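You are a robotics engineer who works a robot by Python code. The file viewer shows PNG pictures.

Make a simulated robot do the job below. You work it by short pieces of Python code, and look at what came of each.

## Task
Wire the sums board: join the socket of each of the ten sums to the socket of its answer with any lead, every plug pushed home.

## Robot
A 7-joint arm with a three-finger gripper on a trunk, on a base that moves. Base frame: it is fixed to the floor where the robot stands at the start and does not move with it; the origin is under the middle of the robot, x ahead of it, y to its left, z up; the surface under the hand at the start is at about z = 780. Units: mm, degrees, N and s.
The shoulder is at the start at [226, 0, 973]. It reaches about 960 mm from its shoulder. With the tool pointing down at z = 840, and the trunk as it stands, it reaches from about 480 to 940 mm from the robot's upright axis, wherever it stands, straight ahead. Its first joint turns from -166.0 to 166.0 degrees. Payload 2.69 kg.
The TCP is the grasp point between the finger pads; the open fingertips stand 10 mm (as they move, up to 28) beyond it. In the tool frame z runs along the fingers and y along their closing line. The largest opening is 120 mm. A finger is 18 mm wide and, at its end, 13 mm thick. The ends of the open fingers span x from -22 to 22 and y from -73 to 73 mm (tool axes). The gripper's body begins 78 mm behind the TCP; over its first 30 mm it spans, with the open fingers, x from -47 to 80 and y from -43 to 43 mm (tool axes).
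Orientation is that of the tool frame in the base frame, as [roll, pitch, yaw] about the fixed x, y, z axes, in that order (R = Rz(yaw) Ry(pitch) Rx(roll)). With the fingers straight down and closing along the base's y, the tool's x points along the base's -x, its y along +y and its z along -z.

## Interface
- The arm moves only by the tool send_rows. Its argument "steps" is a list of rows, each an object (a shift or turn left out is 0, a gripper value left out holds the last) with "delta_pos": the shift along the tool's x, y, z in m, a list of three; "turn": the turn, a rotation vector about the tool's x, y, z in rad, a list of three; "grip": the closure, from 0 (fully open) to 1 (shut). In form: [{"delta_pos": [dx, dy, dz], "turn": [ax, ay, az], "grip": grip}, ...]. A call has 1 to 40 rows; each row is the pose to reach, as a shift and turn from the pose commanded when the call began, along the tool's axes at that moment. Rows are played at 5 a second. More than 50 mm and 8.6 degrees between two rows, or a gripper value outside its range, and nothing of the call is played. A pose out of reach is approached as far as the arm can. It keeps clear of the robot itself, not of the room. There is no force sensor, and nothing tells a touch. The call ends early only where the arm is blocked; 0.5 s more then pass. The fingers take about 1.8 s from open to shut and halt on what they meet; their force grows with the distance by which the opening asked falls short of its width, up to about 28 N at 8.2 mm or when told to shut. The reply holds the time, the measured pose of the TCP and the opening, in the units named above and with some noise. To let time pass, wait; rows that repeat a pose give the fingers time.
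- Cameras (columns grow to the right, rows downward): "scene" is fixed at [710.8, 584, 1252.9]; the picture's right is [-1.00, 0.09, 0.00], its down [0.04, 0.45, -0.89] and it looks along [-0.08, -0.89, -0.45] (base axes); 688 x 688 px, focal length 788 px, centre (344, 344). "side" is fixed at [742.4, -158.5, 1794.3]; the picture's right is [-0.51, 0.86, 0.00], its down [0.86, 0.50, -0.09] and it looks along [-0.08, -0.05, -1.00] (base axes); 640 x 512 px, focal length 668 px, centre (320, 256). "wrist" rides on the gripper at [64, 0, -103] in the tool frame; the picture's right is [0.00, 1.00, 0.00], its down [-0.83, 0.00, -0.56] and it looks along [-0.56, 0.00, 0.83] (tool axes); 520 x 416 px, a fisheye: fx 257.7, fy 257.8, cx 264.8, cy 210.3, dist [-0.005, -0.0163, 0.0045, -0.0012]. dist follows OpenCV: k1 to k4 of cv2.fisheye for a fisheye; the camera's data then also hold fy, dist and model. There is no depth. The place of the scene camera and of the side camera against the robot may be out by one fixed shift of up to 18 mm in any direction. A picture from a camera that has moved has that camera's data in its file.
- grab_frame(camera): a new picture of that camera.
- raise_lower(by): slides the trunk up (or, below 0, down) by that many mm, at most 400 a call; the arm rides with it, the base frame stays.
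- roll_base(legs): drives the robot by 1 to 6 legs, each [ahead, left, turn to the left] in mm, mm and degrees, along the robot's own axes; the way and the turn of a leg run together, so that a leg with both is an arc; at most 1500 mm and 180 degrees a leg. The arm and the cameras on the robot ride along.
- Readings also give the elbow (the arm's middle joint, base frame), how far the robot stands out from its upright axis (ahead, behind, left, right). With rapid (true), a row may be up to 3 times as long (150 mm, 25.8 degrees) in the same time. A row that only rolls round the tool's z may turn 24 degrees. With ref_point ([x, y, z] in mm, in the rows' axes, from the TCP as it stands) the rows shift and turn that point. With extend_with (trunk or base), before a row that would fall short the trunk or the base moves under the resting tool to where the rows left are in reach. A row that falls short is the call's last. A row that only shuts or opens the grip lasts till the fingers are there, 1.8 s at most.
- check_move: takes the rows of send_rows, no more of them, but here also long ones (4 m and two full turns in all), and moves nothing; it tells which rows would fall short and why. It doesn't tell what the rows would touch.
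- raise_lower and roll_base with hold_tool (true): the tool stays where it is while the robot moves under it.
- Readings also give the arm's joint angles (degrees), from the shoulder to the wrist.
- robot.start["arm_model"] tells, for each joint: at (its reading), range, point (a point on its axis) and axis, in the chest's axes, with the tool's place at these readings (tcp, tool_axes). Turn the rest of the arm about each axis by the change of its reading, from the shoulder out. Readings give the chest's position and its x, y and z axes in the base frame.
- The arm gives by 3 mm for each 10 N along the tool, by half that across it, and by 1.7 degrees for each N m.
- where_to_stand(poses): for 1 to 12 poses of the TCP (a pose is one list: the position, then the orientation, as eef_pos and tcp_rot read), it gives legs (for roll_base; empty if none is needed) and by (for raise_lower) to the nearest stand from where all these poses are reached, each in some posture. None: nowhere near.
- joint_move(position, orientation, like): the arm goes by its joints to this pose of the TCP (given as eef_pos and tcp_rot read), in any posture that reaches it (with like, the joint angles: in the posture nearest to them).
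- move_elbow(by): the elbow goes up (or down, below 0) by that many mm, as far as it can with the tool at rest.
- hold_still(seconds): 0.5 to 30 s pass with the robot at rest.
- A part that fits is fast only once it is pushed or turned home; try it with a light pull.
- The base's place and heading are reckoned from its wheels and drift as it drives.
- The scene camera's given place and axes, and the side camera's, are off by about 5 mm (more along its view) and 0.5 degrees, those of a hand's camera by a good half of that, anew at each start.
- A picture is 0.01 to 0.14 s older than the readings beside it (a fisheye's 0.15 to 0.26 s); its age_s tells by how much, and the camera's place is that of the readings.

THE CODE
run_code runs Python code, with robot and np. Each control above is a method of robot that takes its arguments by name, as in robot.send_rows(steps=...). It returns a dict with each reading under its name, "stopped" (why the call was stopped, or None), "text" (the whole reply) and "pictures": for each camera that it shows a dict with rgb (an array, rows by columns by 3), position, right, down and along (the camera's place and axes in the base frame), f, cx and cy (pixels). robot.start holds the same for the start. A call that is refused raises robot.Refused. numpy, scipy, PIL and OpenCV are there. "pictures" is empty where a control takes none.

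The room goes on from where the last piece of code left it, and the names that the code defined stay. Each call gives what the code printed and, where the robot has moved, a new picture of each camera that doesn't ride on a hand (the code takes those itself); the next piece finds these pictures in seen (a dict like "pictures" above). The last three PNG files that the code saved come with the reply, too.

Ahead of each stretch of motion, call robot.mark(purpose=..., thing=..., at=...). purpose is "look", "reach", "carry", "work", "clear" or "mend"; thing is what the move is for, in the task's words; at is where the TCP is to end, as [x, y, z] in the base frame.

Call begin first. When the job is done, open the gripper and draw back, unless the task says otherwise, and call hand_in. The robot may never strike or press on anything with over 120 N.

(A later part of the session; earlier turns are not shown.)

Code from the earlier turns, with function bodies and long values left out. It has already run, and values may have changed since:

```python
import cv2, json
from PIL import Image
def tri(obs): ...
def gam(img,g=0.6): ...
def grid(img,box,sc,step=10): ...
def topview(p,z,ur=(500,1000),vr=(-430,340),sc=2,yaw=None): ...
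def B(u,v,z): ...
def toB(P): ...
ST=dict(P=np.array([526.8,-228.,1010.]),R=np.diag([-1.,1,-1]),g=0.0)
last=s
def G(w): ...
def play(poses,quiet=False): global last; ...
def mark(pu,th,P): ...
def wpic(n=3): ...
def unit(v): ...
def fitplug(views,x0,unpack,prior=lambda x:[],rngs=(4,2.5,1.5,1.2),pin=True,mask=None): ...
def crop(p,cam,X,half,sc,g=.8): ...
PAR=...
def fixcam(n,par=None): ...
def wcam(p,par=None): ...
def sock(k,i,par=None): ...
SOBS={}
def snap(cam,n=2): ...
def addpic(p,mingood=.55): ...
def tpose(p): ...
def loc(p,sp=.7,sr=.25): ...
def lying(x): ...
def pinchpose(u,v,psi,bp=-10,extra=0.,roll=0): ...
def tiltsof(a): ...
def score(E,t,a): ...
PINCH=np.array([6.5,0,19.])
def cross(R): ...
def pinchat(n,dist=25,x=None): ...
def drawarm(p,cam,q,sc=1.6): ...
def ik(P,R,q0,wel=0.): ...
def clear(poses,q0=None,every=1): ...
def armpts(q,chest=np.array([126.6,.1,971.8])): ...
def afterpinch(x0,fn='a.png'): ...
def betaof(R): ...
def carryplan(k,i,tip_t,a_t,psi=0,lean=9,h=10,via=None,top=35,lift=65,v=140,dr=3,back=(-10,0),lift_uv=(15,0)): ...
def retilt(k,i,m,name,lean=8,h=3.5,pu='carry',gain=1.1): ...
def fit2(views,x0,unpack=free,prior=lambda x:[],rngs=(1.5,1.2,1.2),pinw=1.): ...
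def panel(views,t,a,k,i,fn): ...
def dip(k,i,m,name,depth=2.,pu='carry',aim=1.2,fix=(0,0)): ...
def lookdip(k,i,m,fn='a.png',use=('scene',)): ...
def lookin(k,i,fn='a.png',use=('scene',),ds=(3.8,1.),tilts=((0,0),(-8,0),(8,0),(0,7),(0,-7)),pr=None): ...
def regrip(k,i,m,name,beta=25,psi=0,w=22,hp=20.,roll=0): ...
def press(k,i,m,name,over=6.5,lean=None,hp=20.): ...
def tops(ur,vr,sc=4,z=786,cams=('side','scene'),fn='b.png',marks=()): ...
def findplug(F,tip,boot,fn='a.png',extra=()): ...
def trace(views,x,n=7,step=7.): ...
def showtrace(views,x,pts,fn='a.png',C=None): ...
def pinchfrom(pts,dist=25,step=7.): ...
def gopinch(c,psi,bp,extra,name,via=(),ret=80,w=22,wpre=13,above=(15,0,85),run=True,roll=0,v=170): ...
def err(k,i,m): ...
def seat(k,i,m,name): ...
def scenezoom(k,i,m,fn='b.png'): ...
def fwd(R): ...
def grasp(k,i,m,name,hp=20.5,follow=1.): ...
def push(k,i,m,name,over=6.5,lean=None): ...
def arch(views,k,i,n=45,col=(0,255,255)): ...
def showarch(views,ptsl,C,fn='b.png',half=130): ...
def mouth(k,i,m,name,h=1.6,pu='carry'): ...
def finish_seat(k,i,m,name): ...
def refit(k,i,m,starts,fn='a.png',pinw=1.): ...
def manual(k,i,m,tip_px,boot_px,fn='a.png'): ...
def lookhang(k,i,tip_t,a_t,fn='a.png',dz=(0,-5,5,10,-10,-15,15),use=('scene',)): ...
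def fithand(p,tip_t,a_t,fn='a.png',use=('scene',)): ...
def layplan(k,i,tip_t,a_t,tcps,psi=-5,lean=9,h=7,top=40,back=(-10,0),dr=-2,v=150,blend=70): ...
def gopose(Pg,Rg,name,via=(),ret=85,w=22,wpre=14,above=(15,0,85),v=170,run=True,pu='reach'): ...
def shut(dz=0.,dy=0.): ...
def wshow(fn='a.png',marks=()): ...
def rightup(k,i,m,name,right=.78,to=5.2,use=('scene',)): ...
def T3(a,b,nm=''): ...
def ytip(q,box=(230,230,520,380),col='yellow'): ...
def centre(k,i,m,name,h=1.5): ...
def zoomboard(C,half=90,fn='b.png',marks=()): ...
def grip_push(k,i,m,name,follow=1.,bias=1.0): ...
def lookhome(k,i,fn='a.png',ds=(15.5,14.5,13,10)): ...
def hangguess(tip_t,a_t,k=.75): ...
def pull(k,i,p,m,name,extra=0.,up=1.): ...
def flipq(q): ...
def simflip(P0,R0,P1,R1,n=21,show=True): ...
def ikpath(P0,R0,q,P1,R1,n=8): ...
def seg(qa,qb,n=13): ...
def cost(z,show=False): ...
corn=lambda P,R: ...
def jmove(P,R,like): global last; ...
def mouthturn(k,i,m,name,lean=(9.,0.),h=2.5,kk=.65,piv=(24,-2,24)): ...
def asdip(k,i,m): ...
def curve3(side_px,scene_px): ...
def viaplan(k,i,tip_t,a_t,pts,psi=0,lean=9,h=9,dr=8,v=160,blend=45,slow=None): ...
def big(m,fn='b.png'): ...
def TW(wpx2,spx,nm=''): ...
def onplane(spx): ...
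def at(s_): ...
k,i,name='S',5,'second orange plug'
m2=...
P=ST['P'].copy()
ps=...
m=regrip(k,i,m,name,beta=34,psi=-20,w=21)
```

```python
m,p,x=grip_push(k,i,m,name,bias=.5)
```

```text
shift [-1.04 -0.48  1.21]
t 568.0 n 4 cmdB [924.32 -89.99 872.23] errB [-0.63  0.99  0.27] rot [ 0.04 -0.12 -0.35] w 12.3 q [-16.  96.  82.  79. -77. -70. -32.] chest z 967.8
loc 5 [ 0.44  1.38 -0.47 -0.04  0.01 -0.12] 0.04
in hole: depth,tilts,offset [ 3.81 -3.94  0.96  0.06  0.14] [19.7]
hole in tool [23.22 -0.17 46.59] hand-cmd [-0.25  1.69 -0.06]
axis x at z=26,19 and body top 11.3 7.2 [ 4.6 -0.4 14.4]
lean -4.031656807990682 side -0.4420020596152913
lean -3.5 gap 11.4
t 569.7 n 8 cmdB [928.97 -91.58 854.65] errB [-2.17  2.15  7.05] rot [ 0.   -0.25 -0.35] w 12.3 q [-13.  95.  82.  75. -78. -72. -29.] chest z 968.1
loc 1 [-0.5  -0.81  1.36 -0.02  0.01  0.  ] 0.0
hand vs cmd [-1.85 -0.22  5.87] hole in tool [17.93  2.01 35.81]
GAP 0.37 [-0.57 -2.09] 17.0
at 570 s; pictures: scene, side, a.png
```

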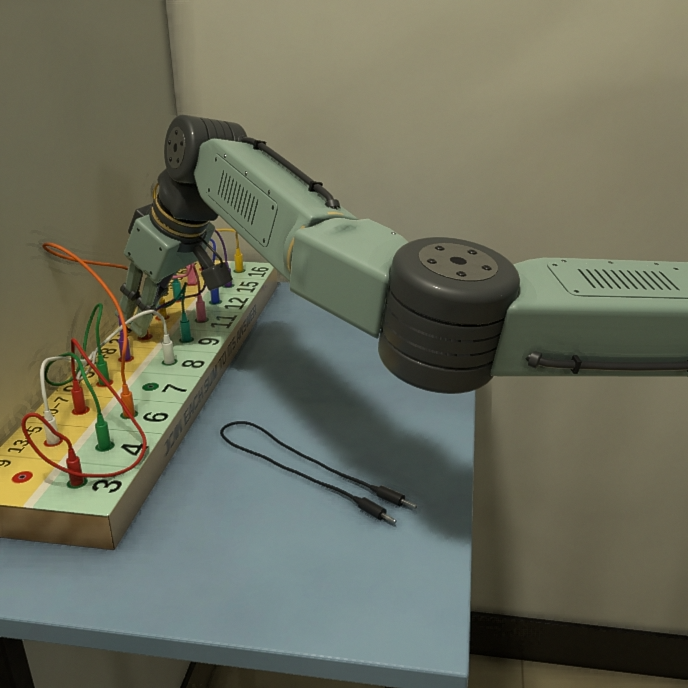

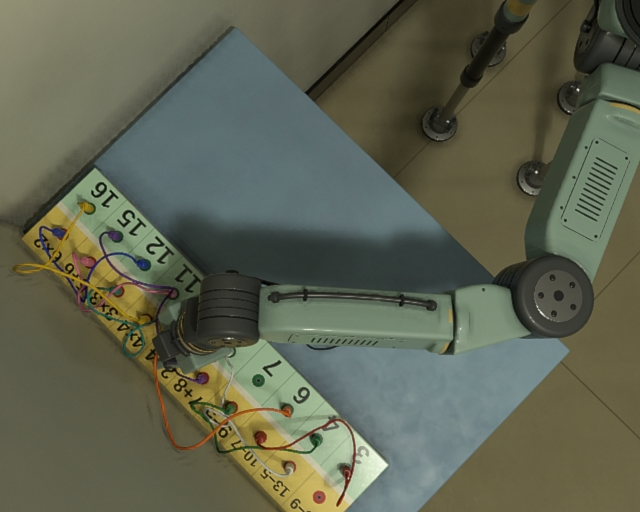

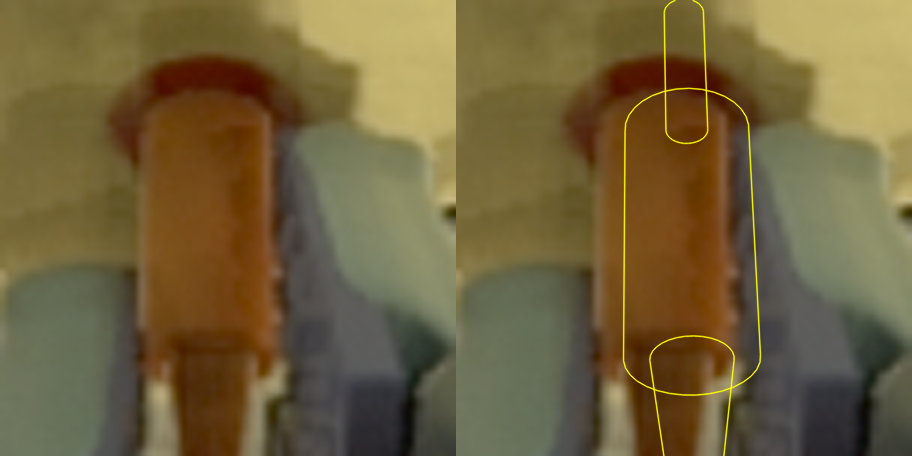

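```python
print(SOBS[p['id']], SOBS[m['p']['id']].keys())
PAR['e%d'%p['id']]=PAR['e%d'%m['p']['id']].copy()
print(toB(tpose(p)[0]-ST['P']))
p,x=pull(k,i,p,m,name,extra=1.2,up=1.3)
```

```text
{('A', 7): array([ 73.34, 142.71])} dict_keys([('S', 3), ('S', 4), ('S', 5), ('S', 6), ('A', 7)])
[-1.49  2.14  4.04]
t 570.9 n 5 cmdB [927.43 -91.02 859.64] errB [-0.53  1.61  2.06] rot [ 0.   -0.25 -0.35] w 12.3 q [-13.  95.  82.  75. -78. -72. -29.] chest z 968.3
loc 1 [-0.06 -0.16  0.25 -0.    0.    0.  ] 0.0
hand vs cmd [-0.5   0.16  1.43] hole in tool [17.76  1.19 36.53]
GAP 0.56 [-0.81 -1.14] 16.0
at 571 s; pictures: scene, side, a.png
```

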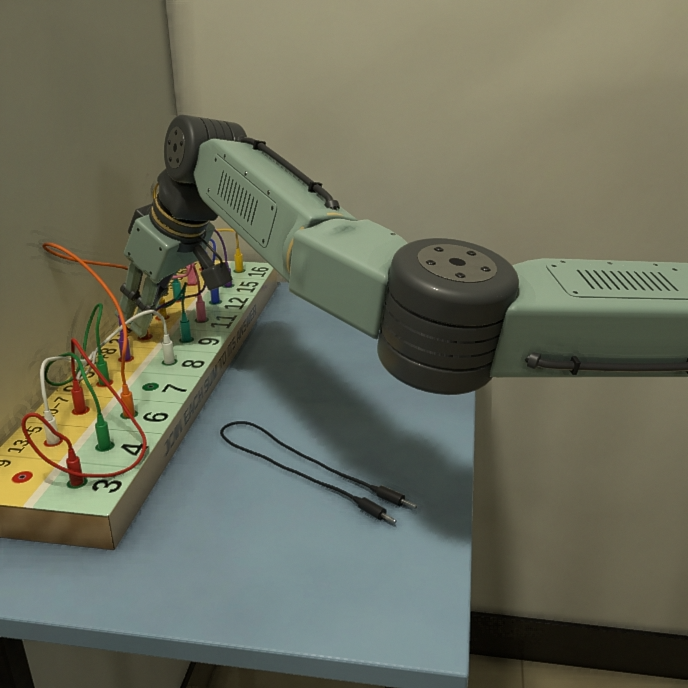

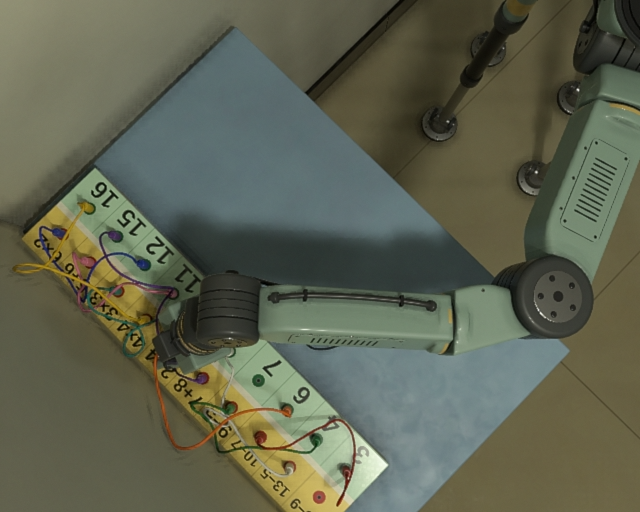

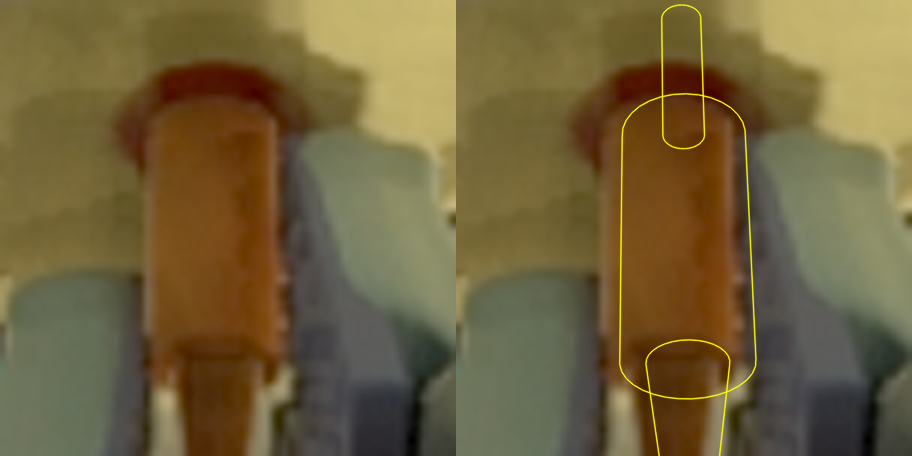

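```python
P=ST['P'].copy(); R=ST['R']; up=np.array([0,0,1.])+cross(R)
mark('work','light pull on '+name,P+up*3); play([(P+up*1.8,R,G(4)),(P+up*3,R,G(4))])
p,x=lookhome(k,i)
F=tops((520,860),(-30,250),sc=2.5,fn='c.png',z=785)
```

```text
t 571.6 n 2 cmdB [926.72 -90.76 862.64] errB [ 0.1   1.23 -0.94] rot [ 0.1   0.03 -0.25] w 12.3 q [-13.  95.  82.  75. -78. -72. -29.] chest z 968.3
loc 1 [-0.1   0.34 -0.57  0.01 -0.   -0.  ] 0.0
hand vs cmd [-0.11  0.4  -1.16] hole in tool [17.47  0.79 37.17]
GAP 0.56 [-1.13 -0.57] 15.0
at 572 s; pictures: scene, side, a.png, c.png
```

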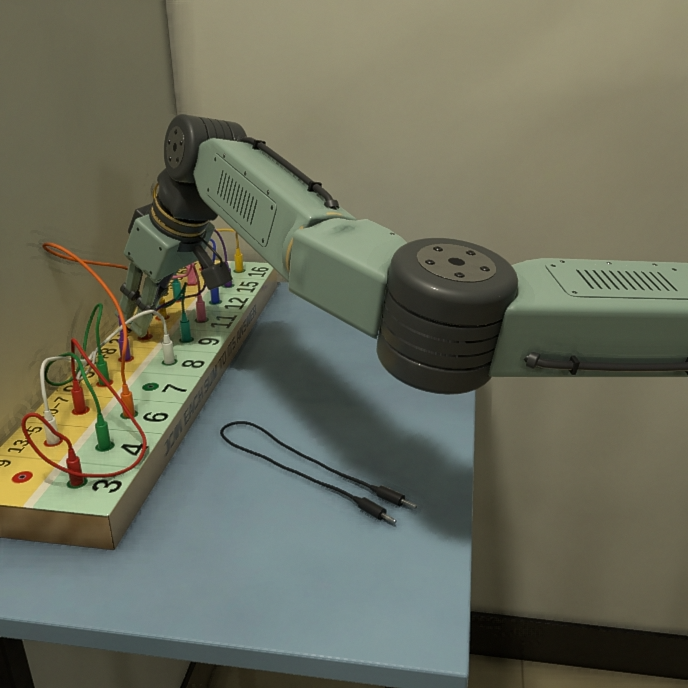

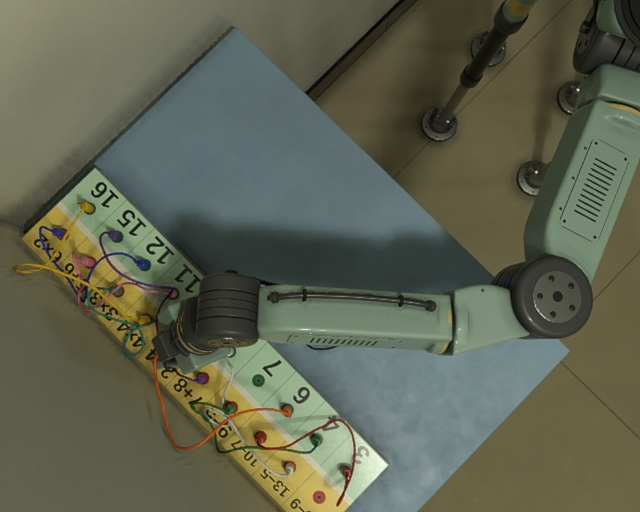

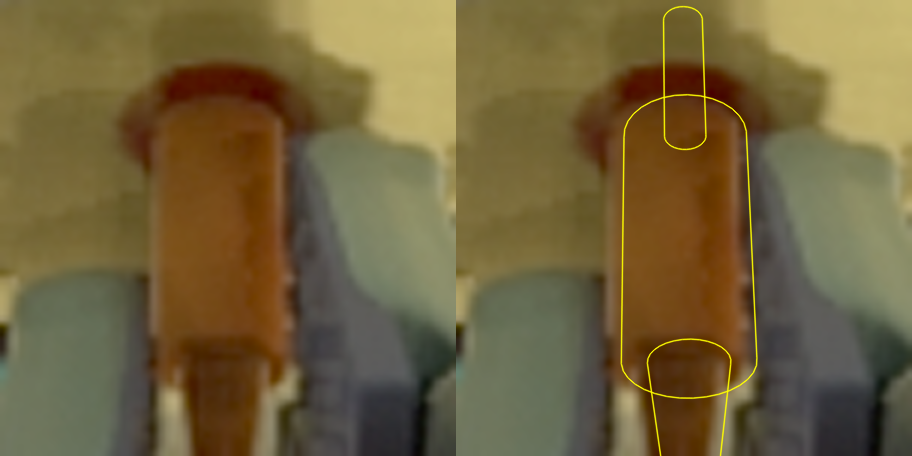

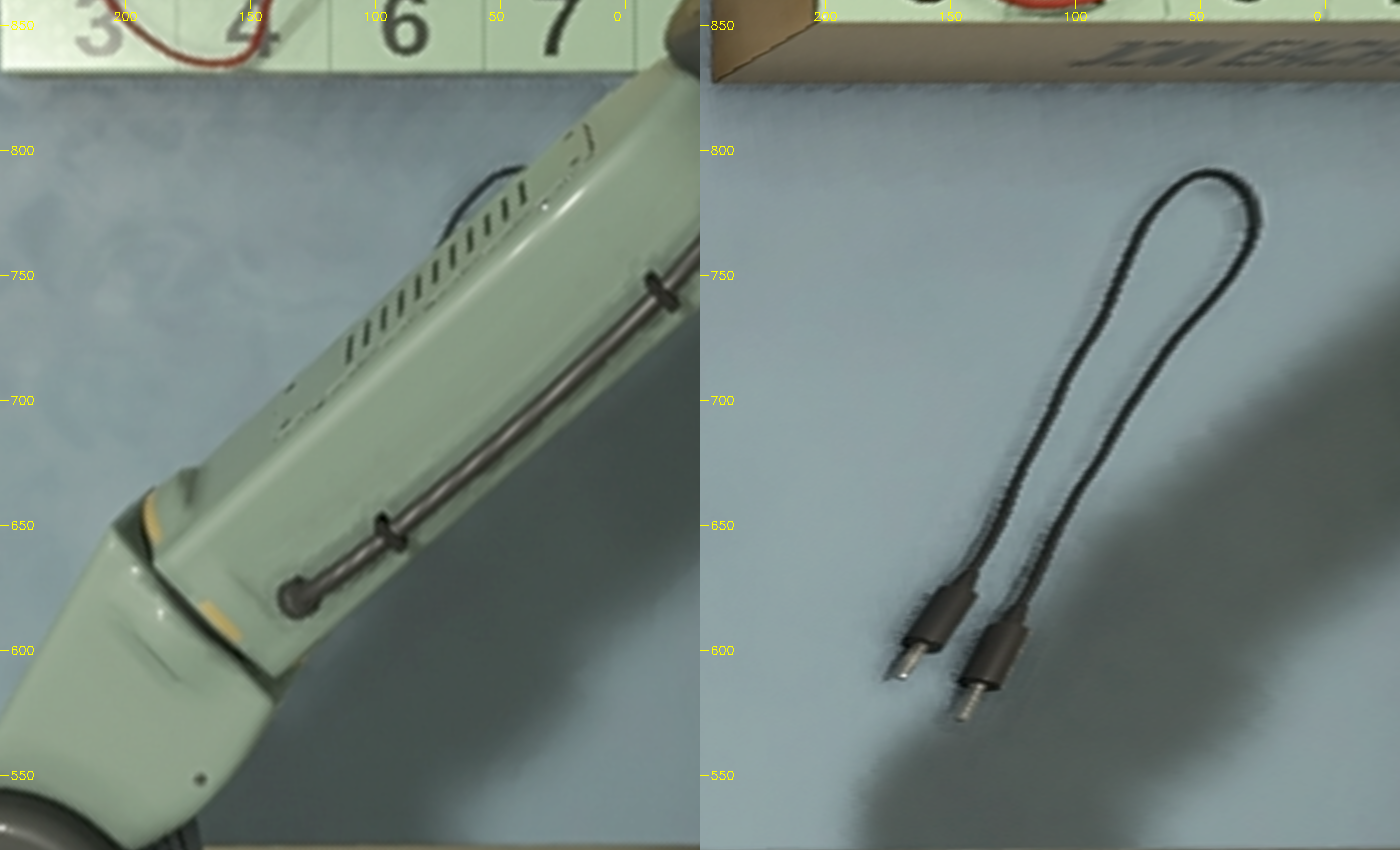

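```python
Fs={'scene':F['scene']}
x,views=findplug(Fs,(573,147),(617,119)); t0,a0=lying(x)
xb,_=findplug(Fs,(590,171),(632,139))
# cable lies on the table: pick from the top view
cabs=np.array([[631,115.5],[650,107],[670,95],[690,84]]); cabo=np.array([[645,133],[665,124],[685,114]])
im=topview(dict(fixcam('scene'),rgb=gam(F['scene']['rgb'],.8)),783.5,(560,720),(60,190),6)
for c_ in list(cabs)+list(cabo)+[toB(t0+51*a0)[:2]]: cv2.circle(im,(int((190-c_[1])*6),int((720-c_[0])*6)),4,(255,255,0),1)
Image.fromarray(im).save('b.png'); print(toB(t0+51*a0))
pts=trace(views,x,7); showtrace(views,x,pts); print(pinchfrom(pts))
```

```text
plug [572.66 150.74 789.12 -30.52  -3.35] 0.08 [30.7]
plug [589.   173.64 787.7  -35.39  -1.31] 0.03 [33.1]
[616.52 124.89 786.14]
[[616.5, 124.9, 5.0], [622.4, 121.0, 5.0], [628.2, 117.2, 4.6], [634.0, 113.4, 3.8], [639.5, 109.3, 2.3], [645.5, 105.8, 1.6], [651.9, 102.8, 1.5], [658.1, 99.6, 1.8]]
(array([637.17, 111.05, 784.09]), np.float64(-32.73748635637602), np.float64(-6.973339395290352))
at 572 s; pictures: b.png, a.png
```

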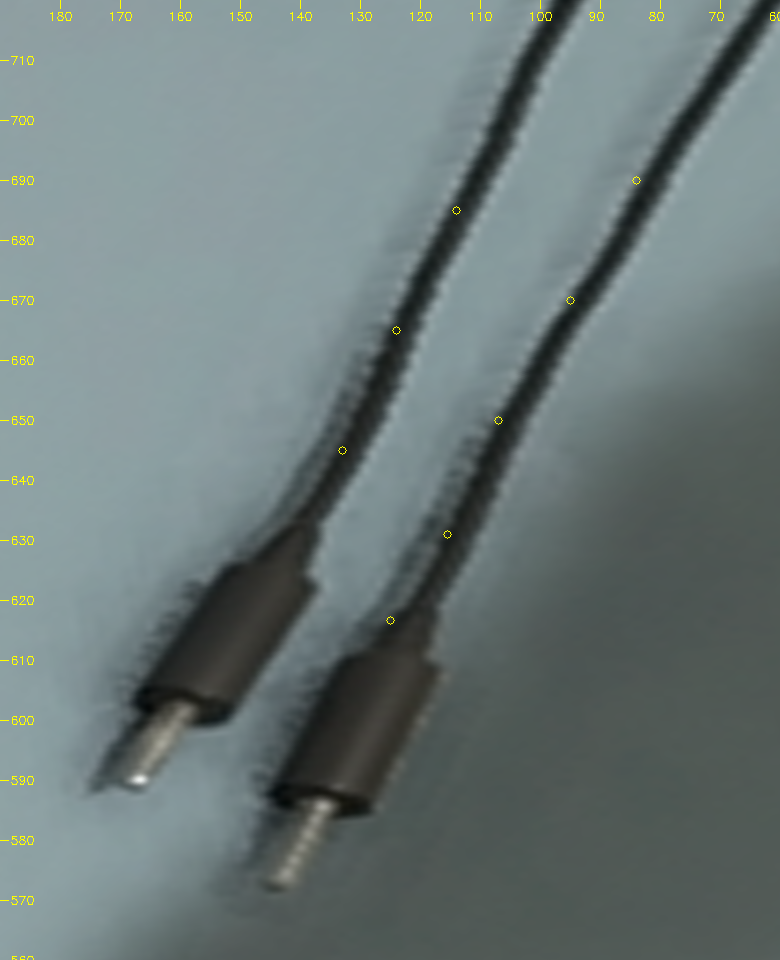

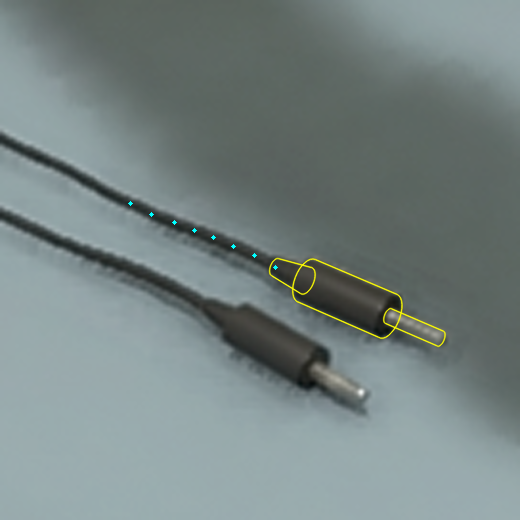

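```python
name='first black plug'; k,i='A',3
psi=-29
Pg,Rg=pinchpose(638.3,110.6,psi,-5.5,-.5); Pg=Pg-Rg[:,1]*2.0
ok=gopose(Pg+[0,0,11],Rg,name,via=[(760,5,955)],ret=95,wpre=14,above=(12,-6,70),run=True)
p=wshow(marks=pts); addpic(p); loc(p,2.5,.4); Pm,Rm=tpose(p); print(((pts-Pm)@Rm).round(1))
q=snap('scene',3); im,box=crop(q,fixcam('scene'),B(635,115,795),60,7,.7); Image.fromarray(im).save('b.png')
```

```text
19 every row is in reach
clearance {'side': (274, 'hand'), 'back': (15, 'hand'), 'table': (9, 'hand')} q end [ -48.   95.   81.  114. -100. -102.  -24.] ik err 0.0
t 576.2 n 19 cmdB [639.36 107.73 817.81] errB [ 1.86  2.51 -2.51] rot [ 0.22 -0.01 -0.02] w 14.2 q [ -48.   99.   83.  114. -103.  -98.  -23.] chest z 967.0
[[ 26.    2.6  32.8]
 [ 19.1   2.   32.2]
 [ 12.1   1.5  31.9]
 [  5.1   0.9  32. ]
 [ -1.8   0.1  32.8]
 [ -8.8  -0.1  32.8]
 [-15.7   0.4  32.2]
 [-22.7   0.5  31.3]]
at 576 s; pictures: scene, side, a.png, b.png
```

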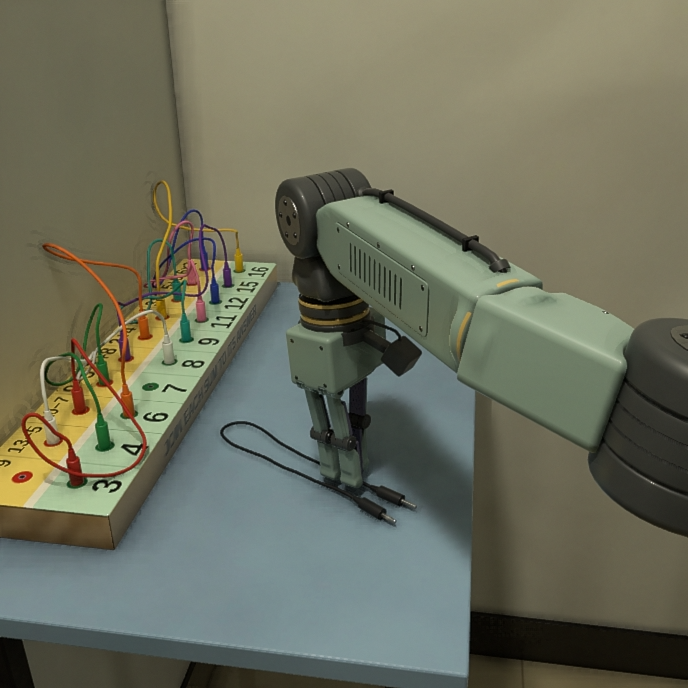

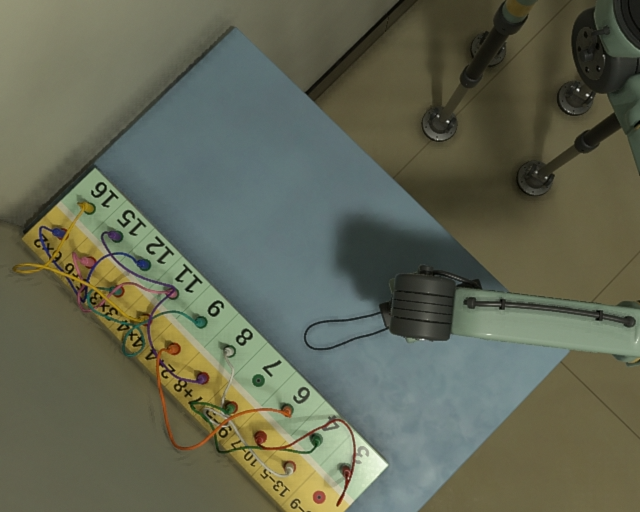

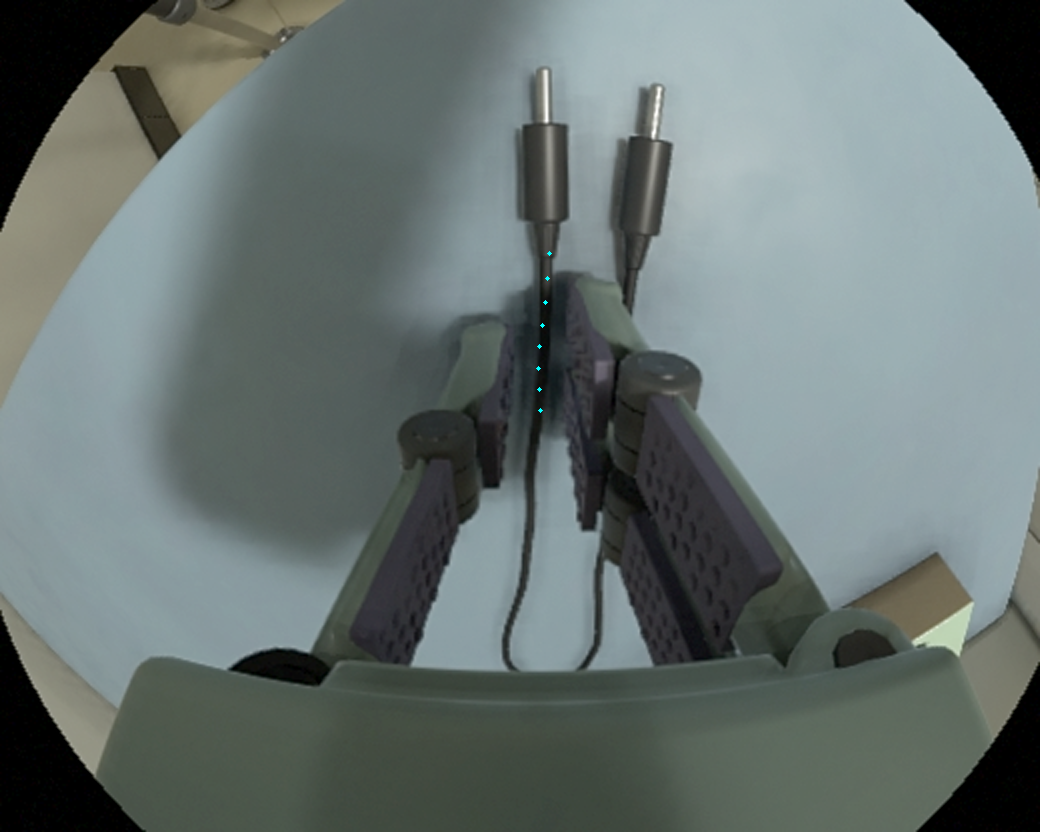

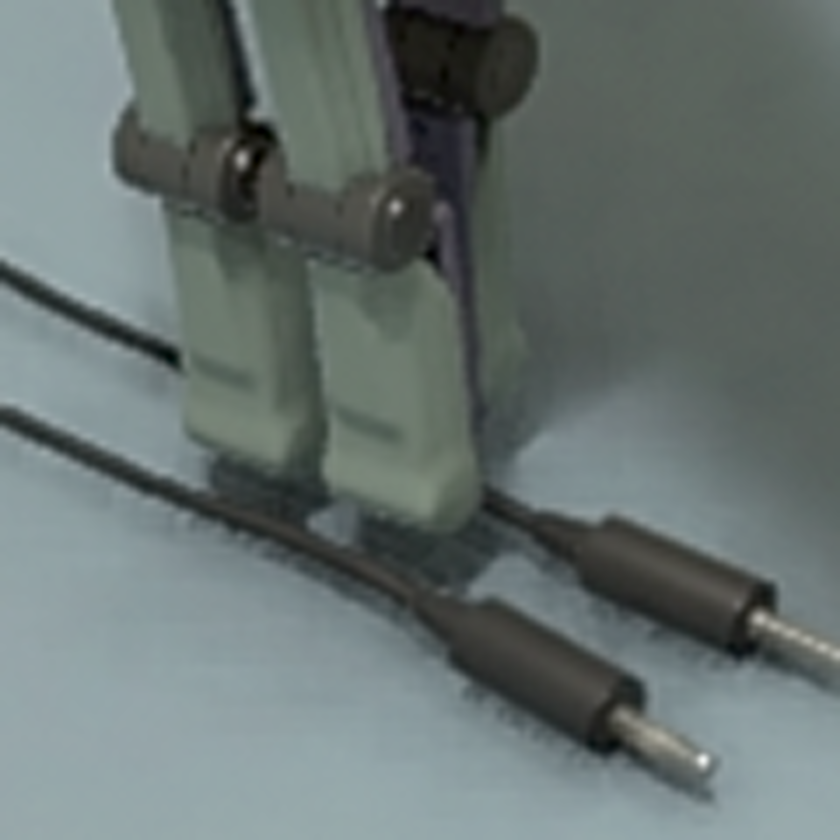

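```python
cw=wcam(p); un=lambda y:(Pm+Rm@y[:3],Rm@unit([-1,y[3],y[4]]))
aa=a0@Rm; y,E,er=fitplug([(cw,p)],[*((t0-Pm)@Rm),-aa[1]/aa[0],-aa[2]/aa[0]],un); t1,a1=un(y)
print(y,score(E,t1,a1)); dd=toB((t1+28*a1)-(t0+28*a0)); print('plug by wrist - by scene',dd, 'z of body',(t1+28*a1)[2])
dzz=-11-np.clip(786.8-(t1+28*a1)[2]+(Pm-ST['P'])[2],-.5,1.5); print(dzz)
P=ST['P']+[0,0,dzz]-ST['R'][:,1]*2.0; R=ST['R']
mark('reach',name,P); play([(ST['P']-R[:,1]*2+[0,0,-3],R,G(14)),(P+[0,0,2],R,G(13)),(P,R,G(11)),(P,R,G(5)),(P,R,1.),(P,R,1.)])
p=wpic(2); addpic(p); loc(p,2.5,.4); Pm,Rm=tpose(p); tip_t,a_t=fithand(p,(t0-Pm)@Rm,a0@Rm); tg,ag=hangguess(tip_t,a_t,.8); print(tip_t,a_t,tg,ag)
```

```text
[75.6   0.81 38.51  0.02 -0.14] [36.8]
plug by wrist - by scene [ 0.03 -2.08 -0.95] z of body 786.5320730696403
-10.5
t 578.2 n 6 cmdB [638.39 105.98 807.31] errB [0.46 0.65 1.79] rot [-0.06 -0.31 -0.01] w 2.8 q [ -49.   98.   84.  115. -102.  -97.  -23.] chest z 966.6
wrist [75.49  0.97 29.32 -0.03 -0.08] 32.5
stereo [75.11  1.64 29.88 -0.04 -0.07] [25.3, 33.7]
[75.11  1.64 29.88] [-1.   -0.04 -0.07] [75.11 -7.22 29.88] [-0.99  0.1  -0.07]
at 578 s; pictures: scene, side, a.png
```

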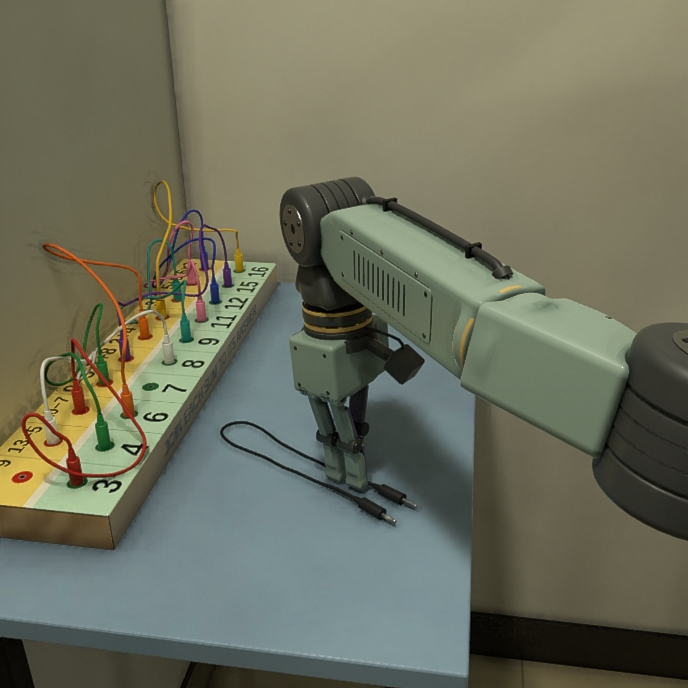

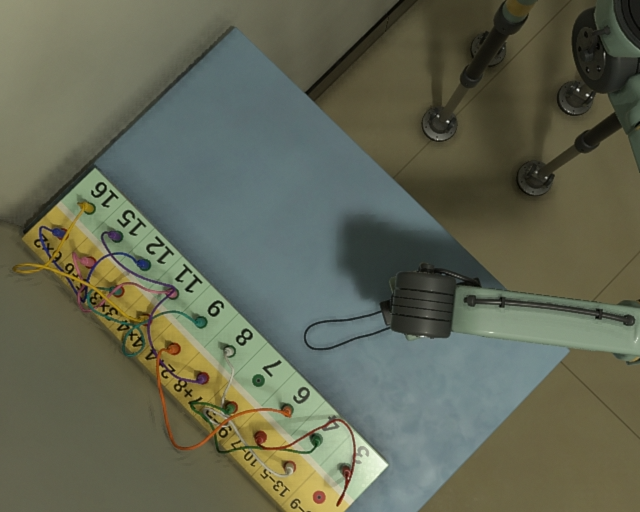

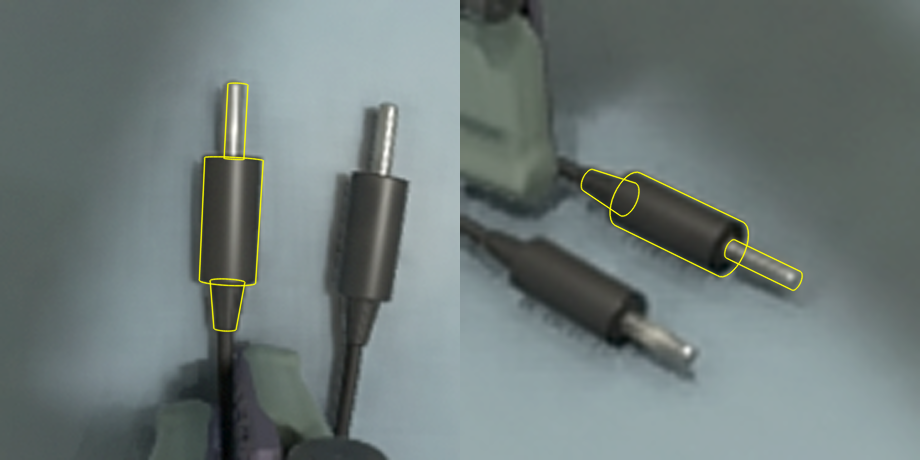

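```python
ps,tip2,a2=carryplan(k,i,tg,ag,-8,top=55,lean=10,h=10,dr=2,via=[(715,85,895),(815,45,895)],lift=70,lift_uv=(25,-12),back=(-10,0),v=160)
for P,R,g in ps[::2]: print(toB(P).round(),toB(P+R@tip2).round(),round(betaof(R)))
```

```text
beta 74 rows 20 every row is in reach
clearance {'side': (390, 'hand'), 'back': (79, 'hand'), 'table': (10, 'hand')} q end [-44.  78.  82. 120. -21. -59. -58.] ik err 0.0
[639. 106. 809.] [568. 137. 784.] 5
[647. 102. 840.] [577. 132. 811.] 2
[670.  94. 893.] [604. 121. 854.] 6
[707.  84. 925.] [649. 107. 872.] 17
[741.  74. 952.] [695.  92. 887.] 30
[774.  62. 968.] [741.  74. 895.] 42
[806.  48. 974.] [789.  56. 895.] 54
[836.  35. 969.] [835.  38. 887.] 66
[860.  27. 941.] [870.  27. 860.] 74
[866.  27. 913.] [876.  27. 832.] 74
at 578 s; pictures: scene, side
```

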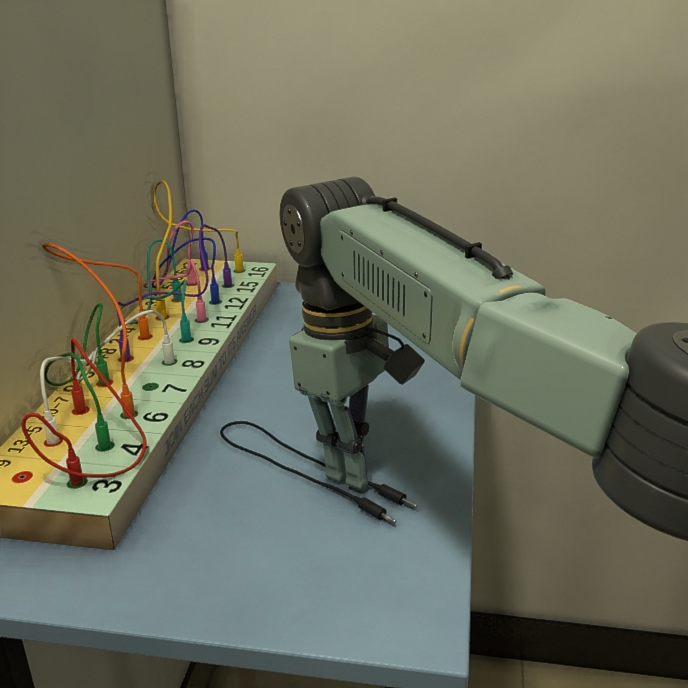

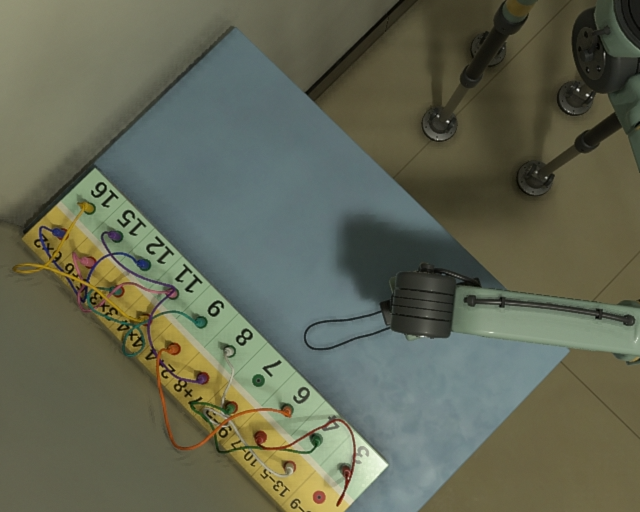

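```python
ps,tip2,a2=carryplan(k,i,tg,ag,-8,top=55,lean=11,h=10,dr=3,via=[(715,85,895),(815,45,895)],lift=70,lift_uv=(25,-12),back=(-10,0),v=160)
q=np.array(last['joint angles'],float)
for P,R,g in ps: q,e=ik(P,R,q)
q,e=ik(ps[-1][0]-[0,0,16],ps[-1][1],q)
for kk,X in armpts(q).items():
    b=toB(X); over=(b[:,0]>510)&(b[:,1]<335); print(kk,(b[over,2].min()-781).round() if over.any() else None, b.mean(0).round())
print(last.get('elbow'))
```

```text
beta 72 rows 19 every row is in reach
clearance {'side': (390, 'hand'), 'back': (77, 'hand'), 'table': (0, 'hand')} q end [-44.  79.  82. 119. -24. -60. -57.] ik err 0.0
wrist 138.0 [646.  55. 969.]
elbow None [434. 341. 907.]
fore 102.0 [536. 202. 937.]
hand 65.0 [789.  38. 915.]
[486.1, 245.0, 1022.4]
at 578 s; pictures: scene, side
```

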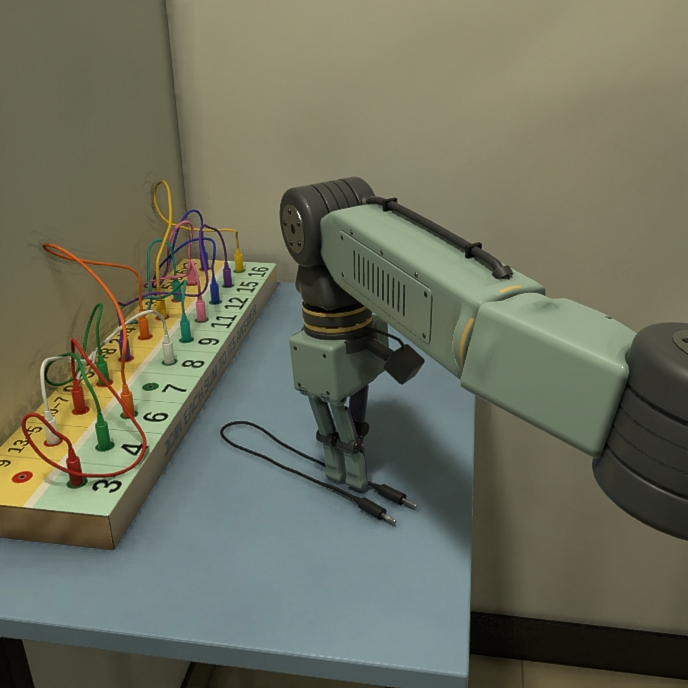

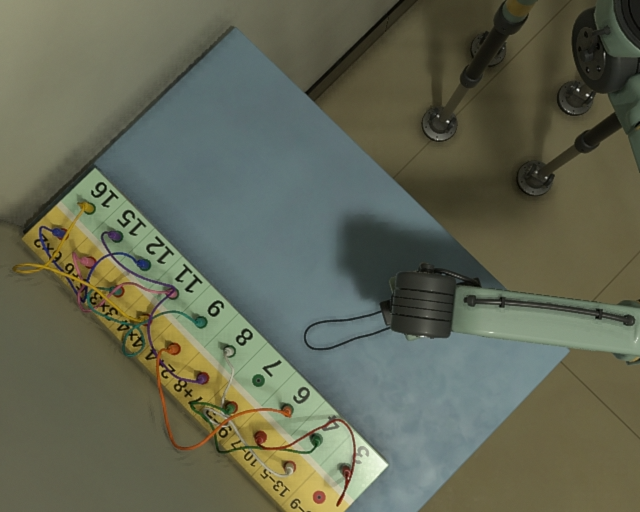

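```python
mark('carry',name,ps[-1][0]); play(ps); m=lookhang(k,i,tip2,a2); print(err(k,i,m))
Image.fromarray(cv2.resize(gam(m['p']['rgb'],.7),None,fx=2,fy=2,interpolation=cv2.INTER_CUBIC)).save('b.png')
```

```text
t 582.3 n 19 cmdB [868.19  26.94 912.08] errB [ 0.88 -0.54 -0.78] rot [ 0.04  0.03 -0.1 ] w 2.8 q [-44.  83.  83. 118. -25. -58. -60.] chest z 966.3
loc 5 [-0.04  0.92 -1.41 -0.   -0.16  0.03] 0.06
wrist only [-7.26  2.62  9.56] [18.2  -3.36] 36.9
stereo     [-5.09  2.28  8.87] [15.3  -2.78] [38.5, 36.9] [ 0.02  0.17  0.12 -0.27 -0.06  0.14]
rigid      [0.84 0.64 7.81] [10.74 -1.53]
in tool [75.55 -6.43 26.95] [-0.99  0.09 -0.04] hand-cmd [ 0.61  0.68 -2.22]
[-4.77  2.22  8.87]
at 583 s; pictures: scene, side, a.png, b.png
```

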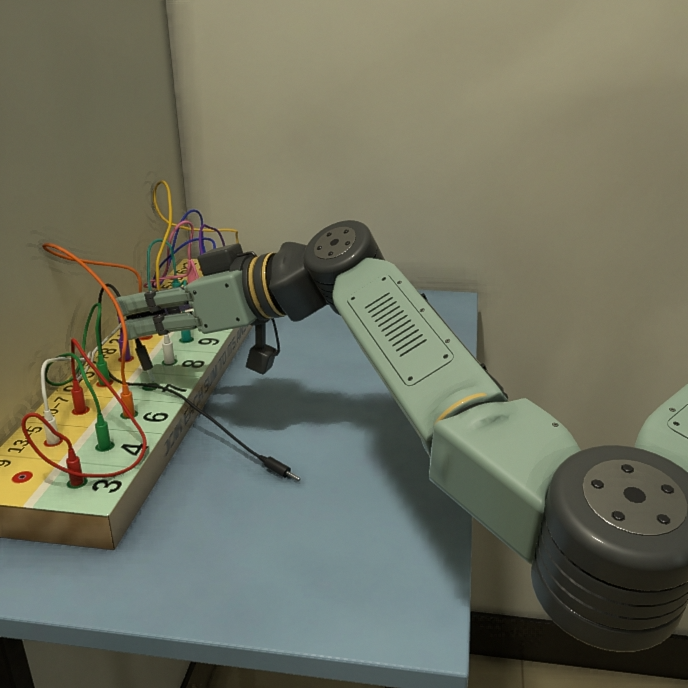

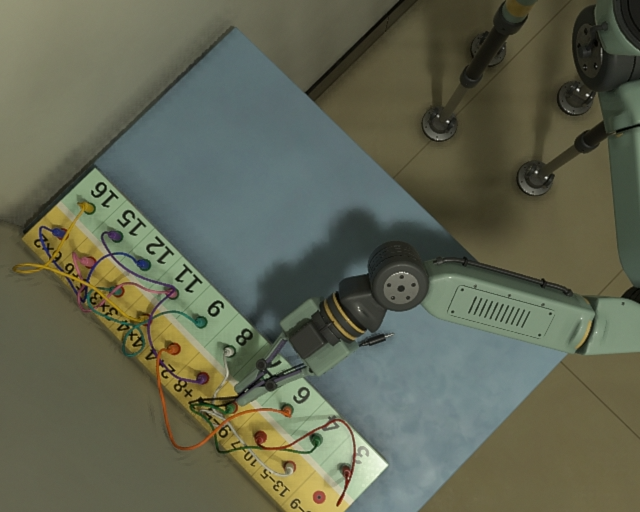

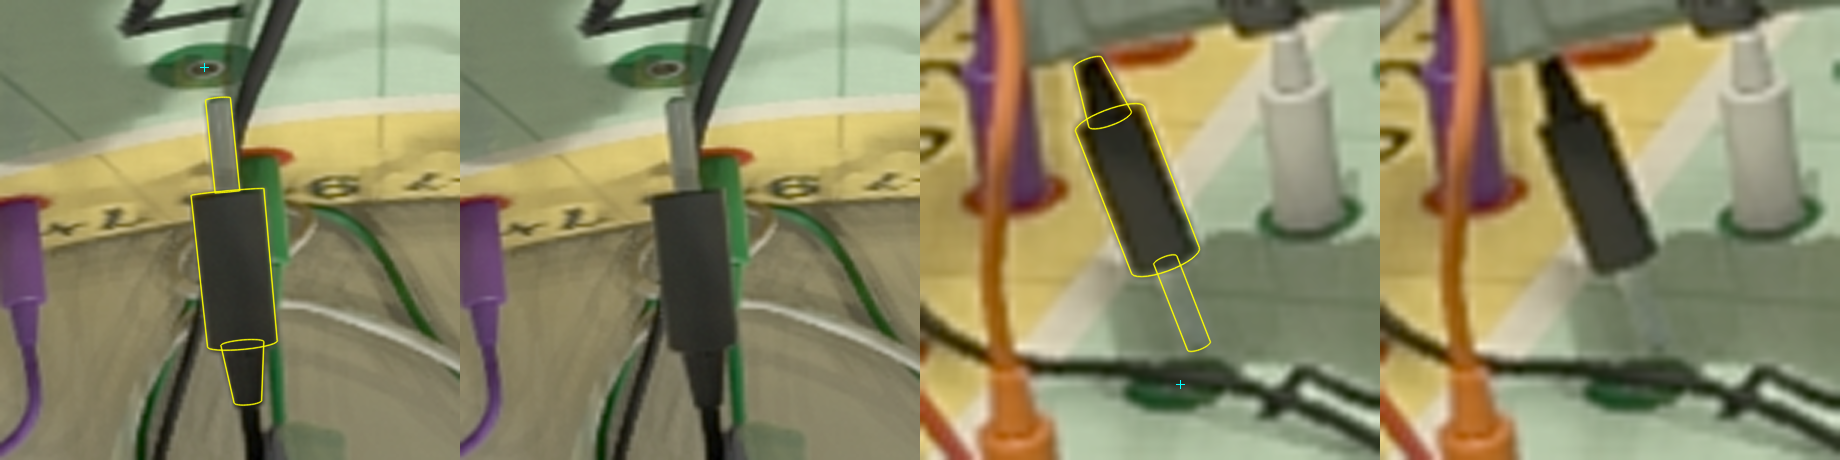

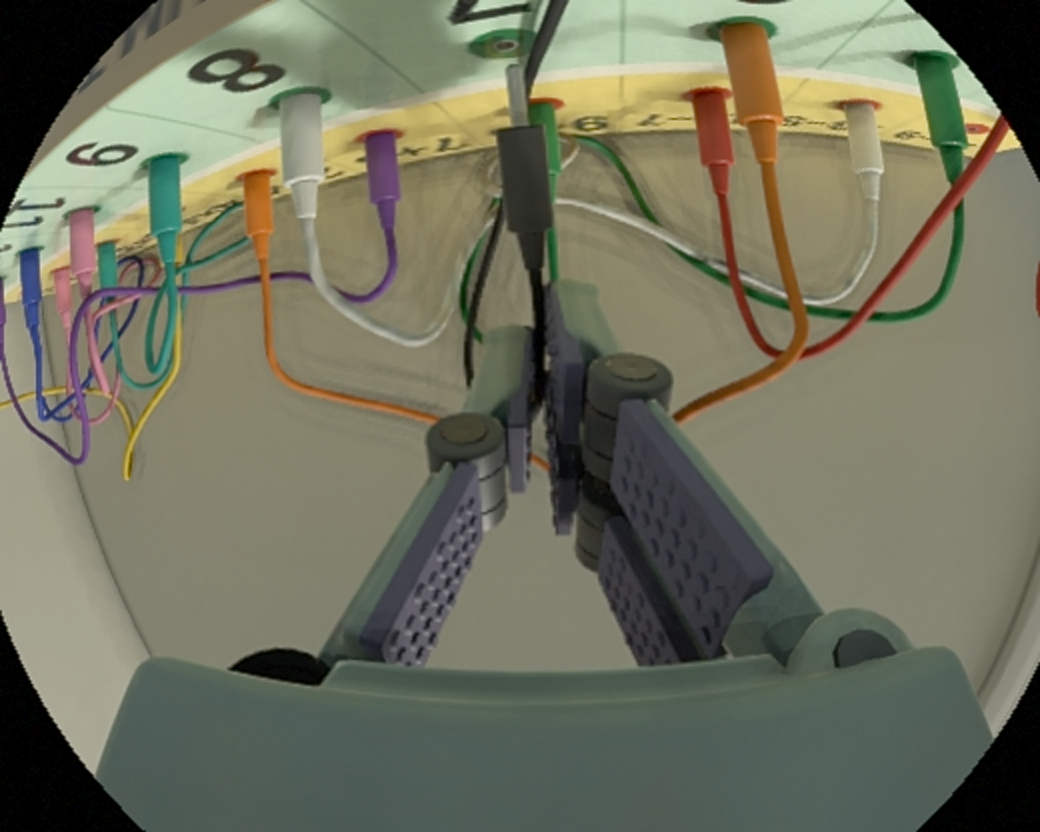

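```python
pw=m['p']; cw=wcam(pw); qs=snap('scene',8); cS=fixcam('scene')
i1=grid(gam(pw['rgb'],.6),(220,0,320,100),8,10); i2=grid(gam(qs['rgb'],.7),(85,280,215,410),800/130,10)
Image.fromarray(np.hstack([cv2.resize(i1,(800,800)),cv2.resize(i2,(800,800))])).save('a.png')
print(PINCH)
```

```text
[ 6.5  0.  19. ]
at 583 s; pictures: a.png
```

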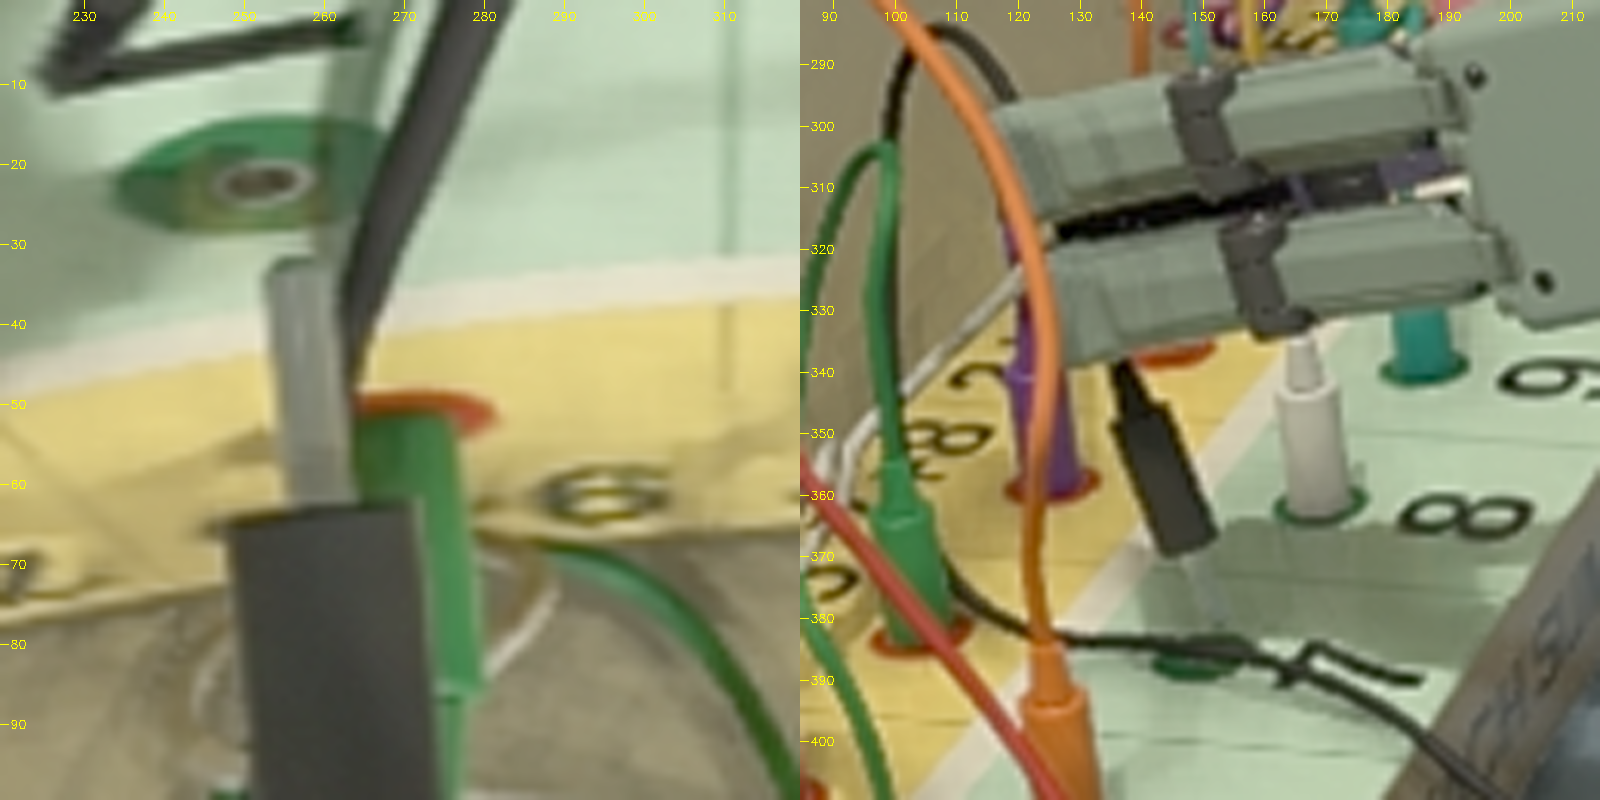

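```python
sp=np.array([(108,372),(112,377),(120,381),(130,383.5),(140,384),(150,385),(160,387),(170,391),(180,397),(190,405)],float)
dense=np.vstack([np.linspace(sp[j],sp[j+1],25) for j in range(len(sp)-1)])
H=sock('A',3)
for q_ in [(280,1),(275,10),(270,20),(266,30),(263.5,38)]:
    r=[tri([(cS,d_),(cw,np.array(q_,float))]) for d_ in dense]; j=int(np.argmin([np.abs(e).max() for X,e in r])); X,e=r[j]; print(q_,dense[j].round(1),toB(X-H).round(1),e)
F=tops((640,980),(-40,230),sc=2.5,fn='c.png',z=786)
```

```text
(280, 1) [168.8 390.5] [-28.4  16.    6.2] [array([0., 0.]), array([-0. ,  0.1])]
(275, 10) [163.8 388.5] [-21.7  13.2   6.6] [array([-0., -0.]), array([ 0., -0.])]
(270, 20) [156.7 386.3] [-12.3   9.9   6.6] [array([-0., -0.]), array([ 0. , -0.1])]
(266, 30) [146.2 384.6] [1.3 6.1 5.5] [array([-0., -0.]), array([ 0., -0.])]
(263.5, 38) [134.2 383.7] [17.1  2.5  3.3] [array([-0., -0.]), array([ 0., -0.])]
at 583 s; pictures: c.png
```

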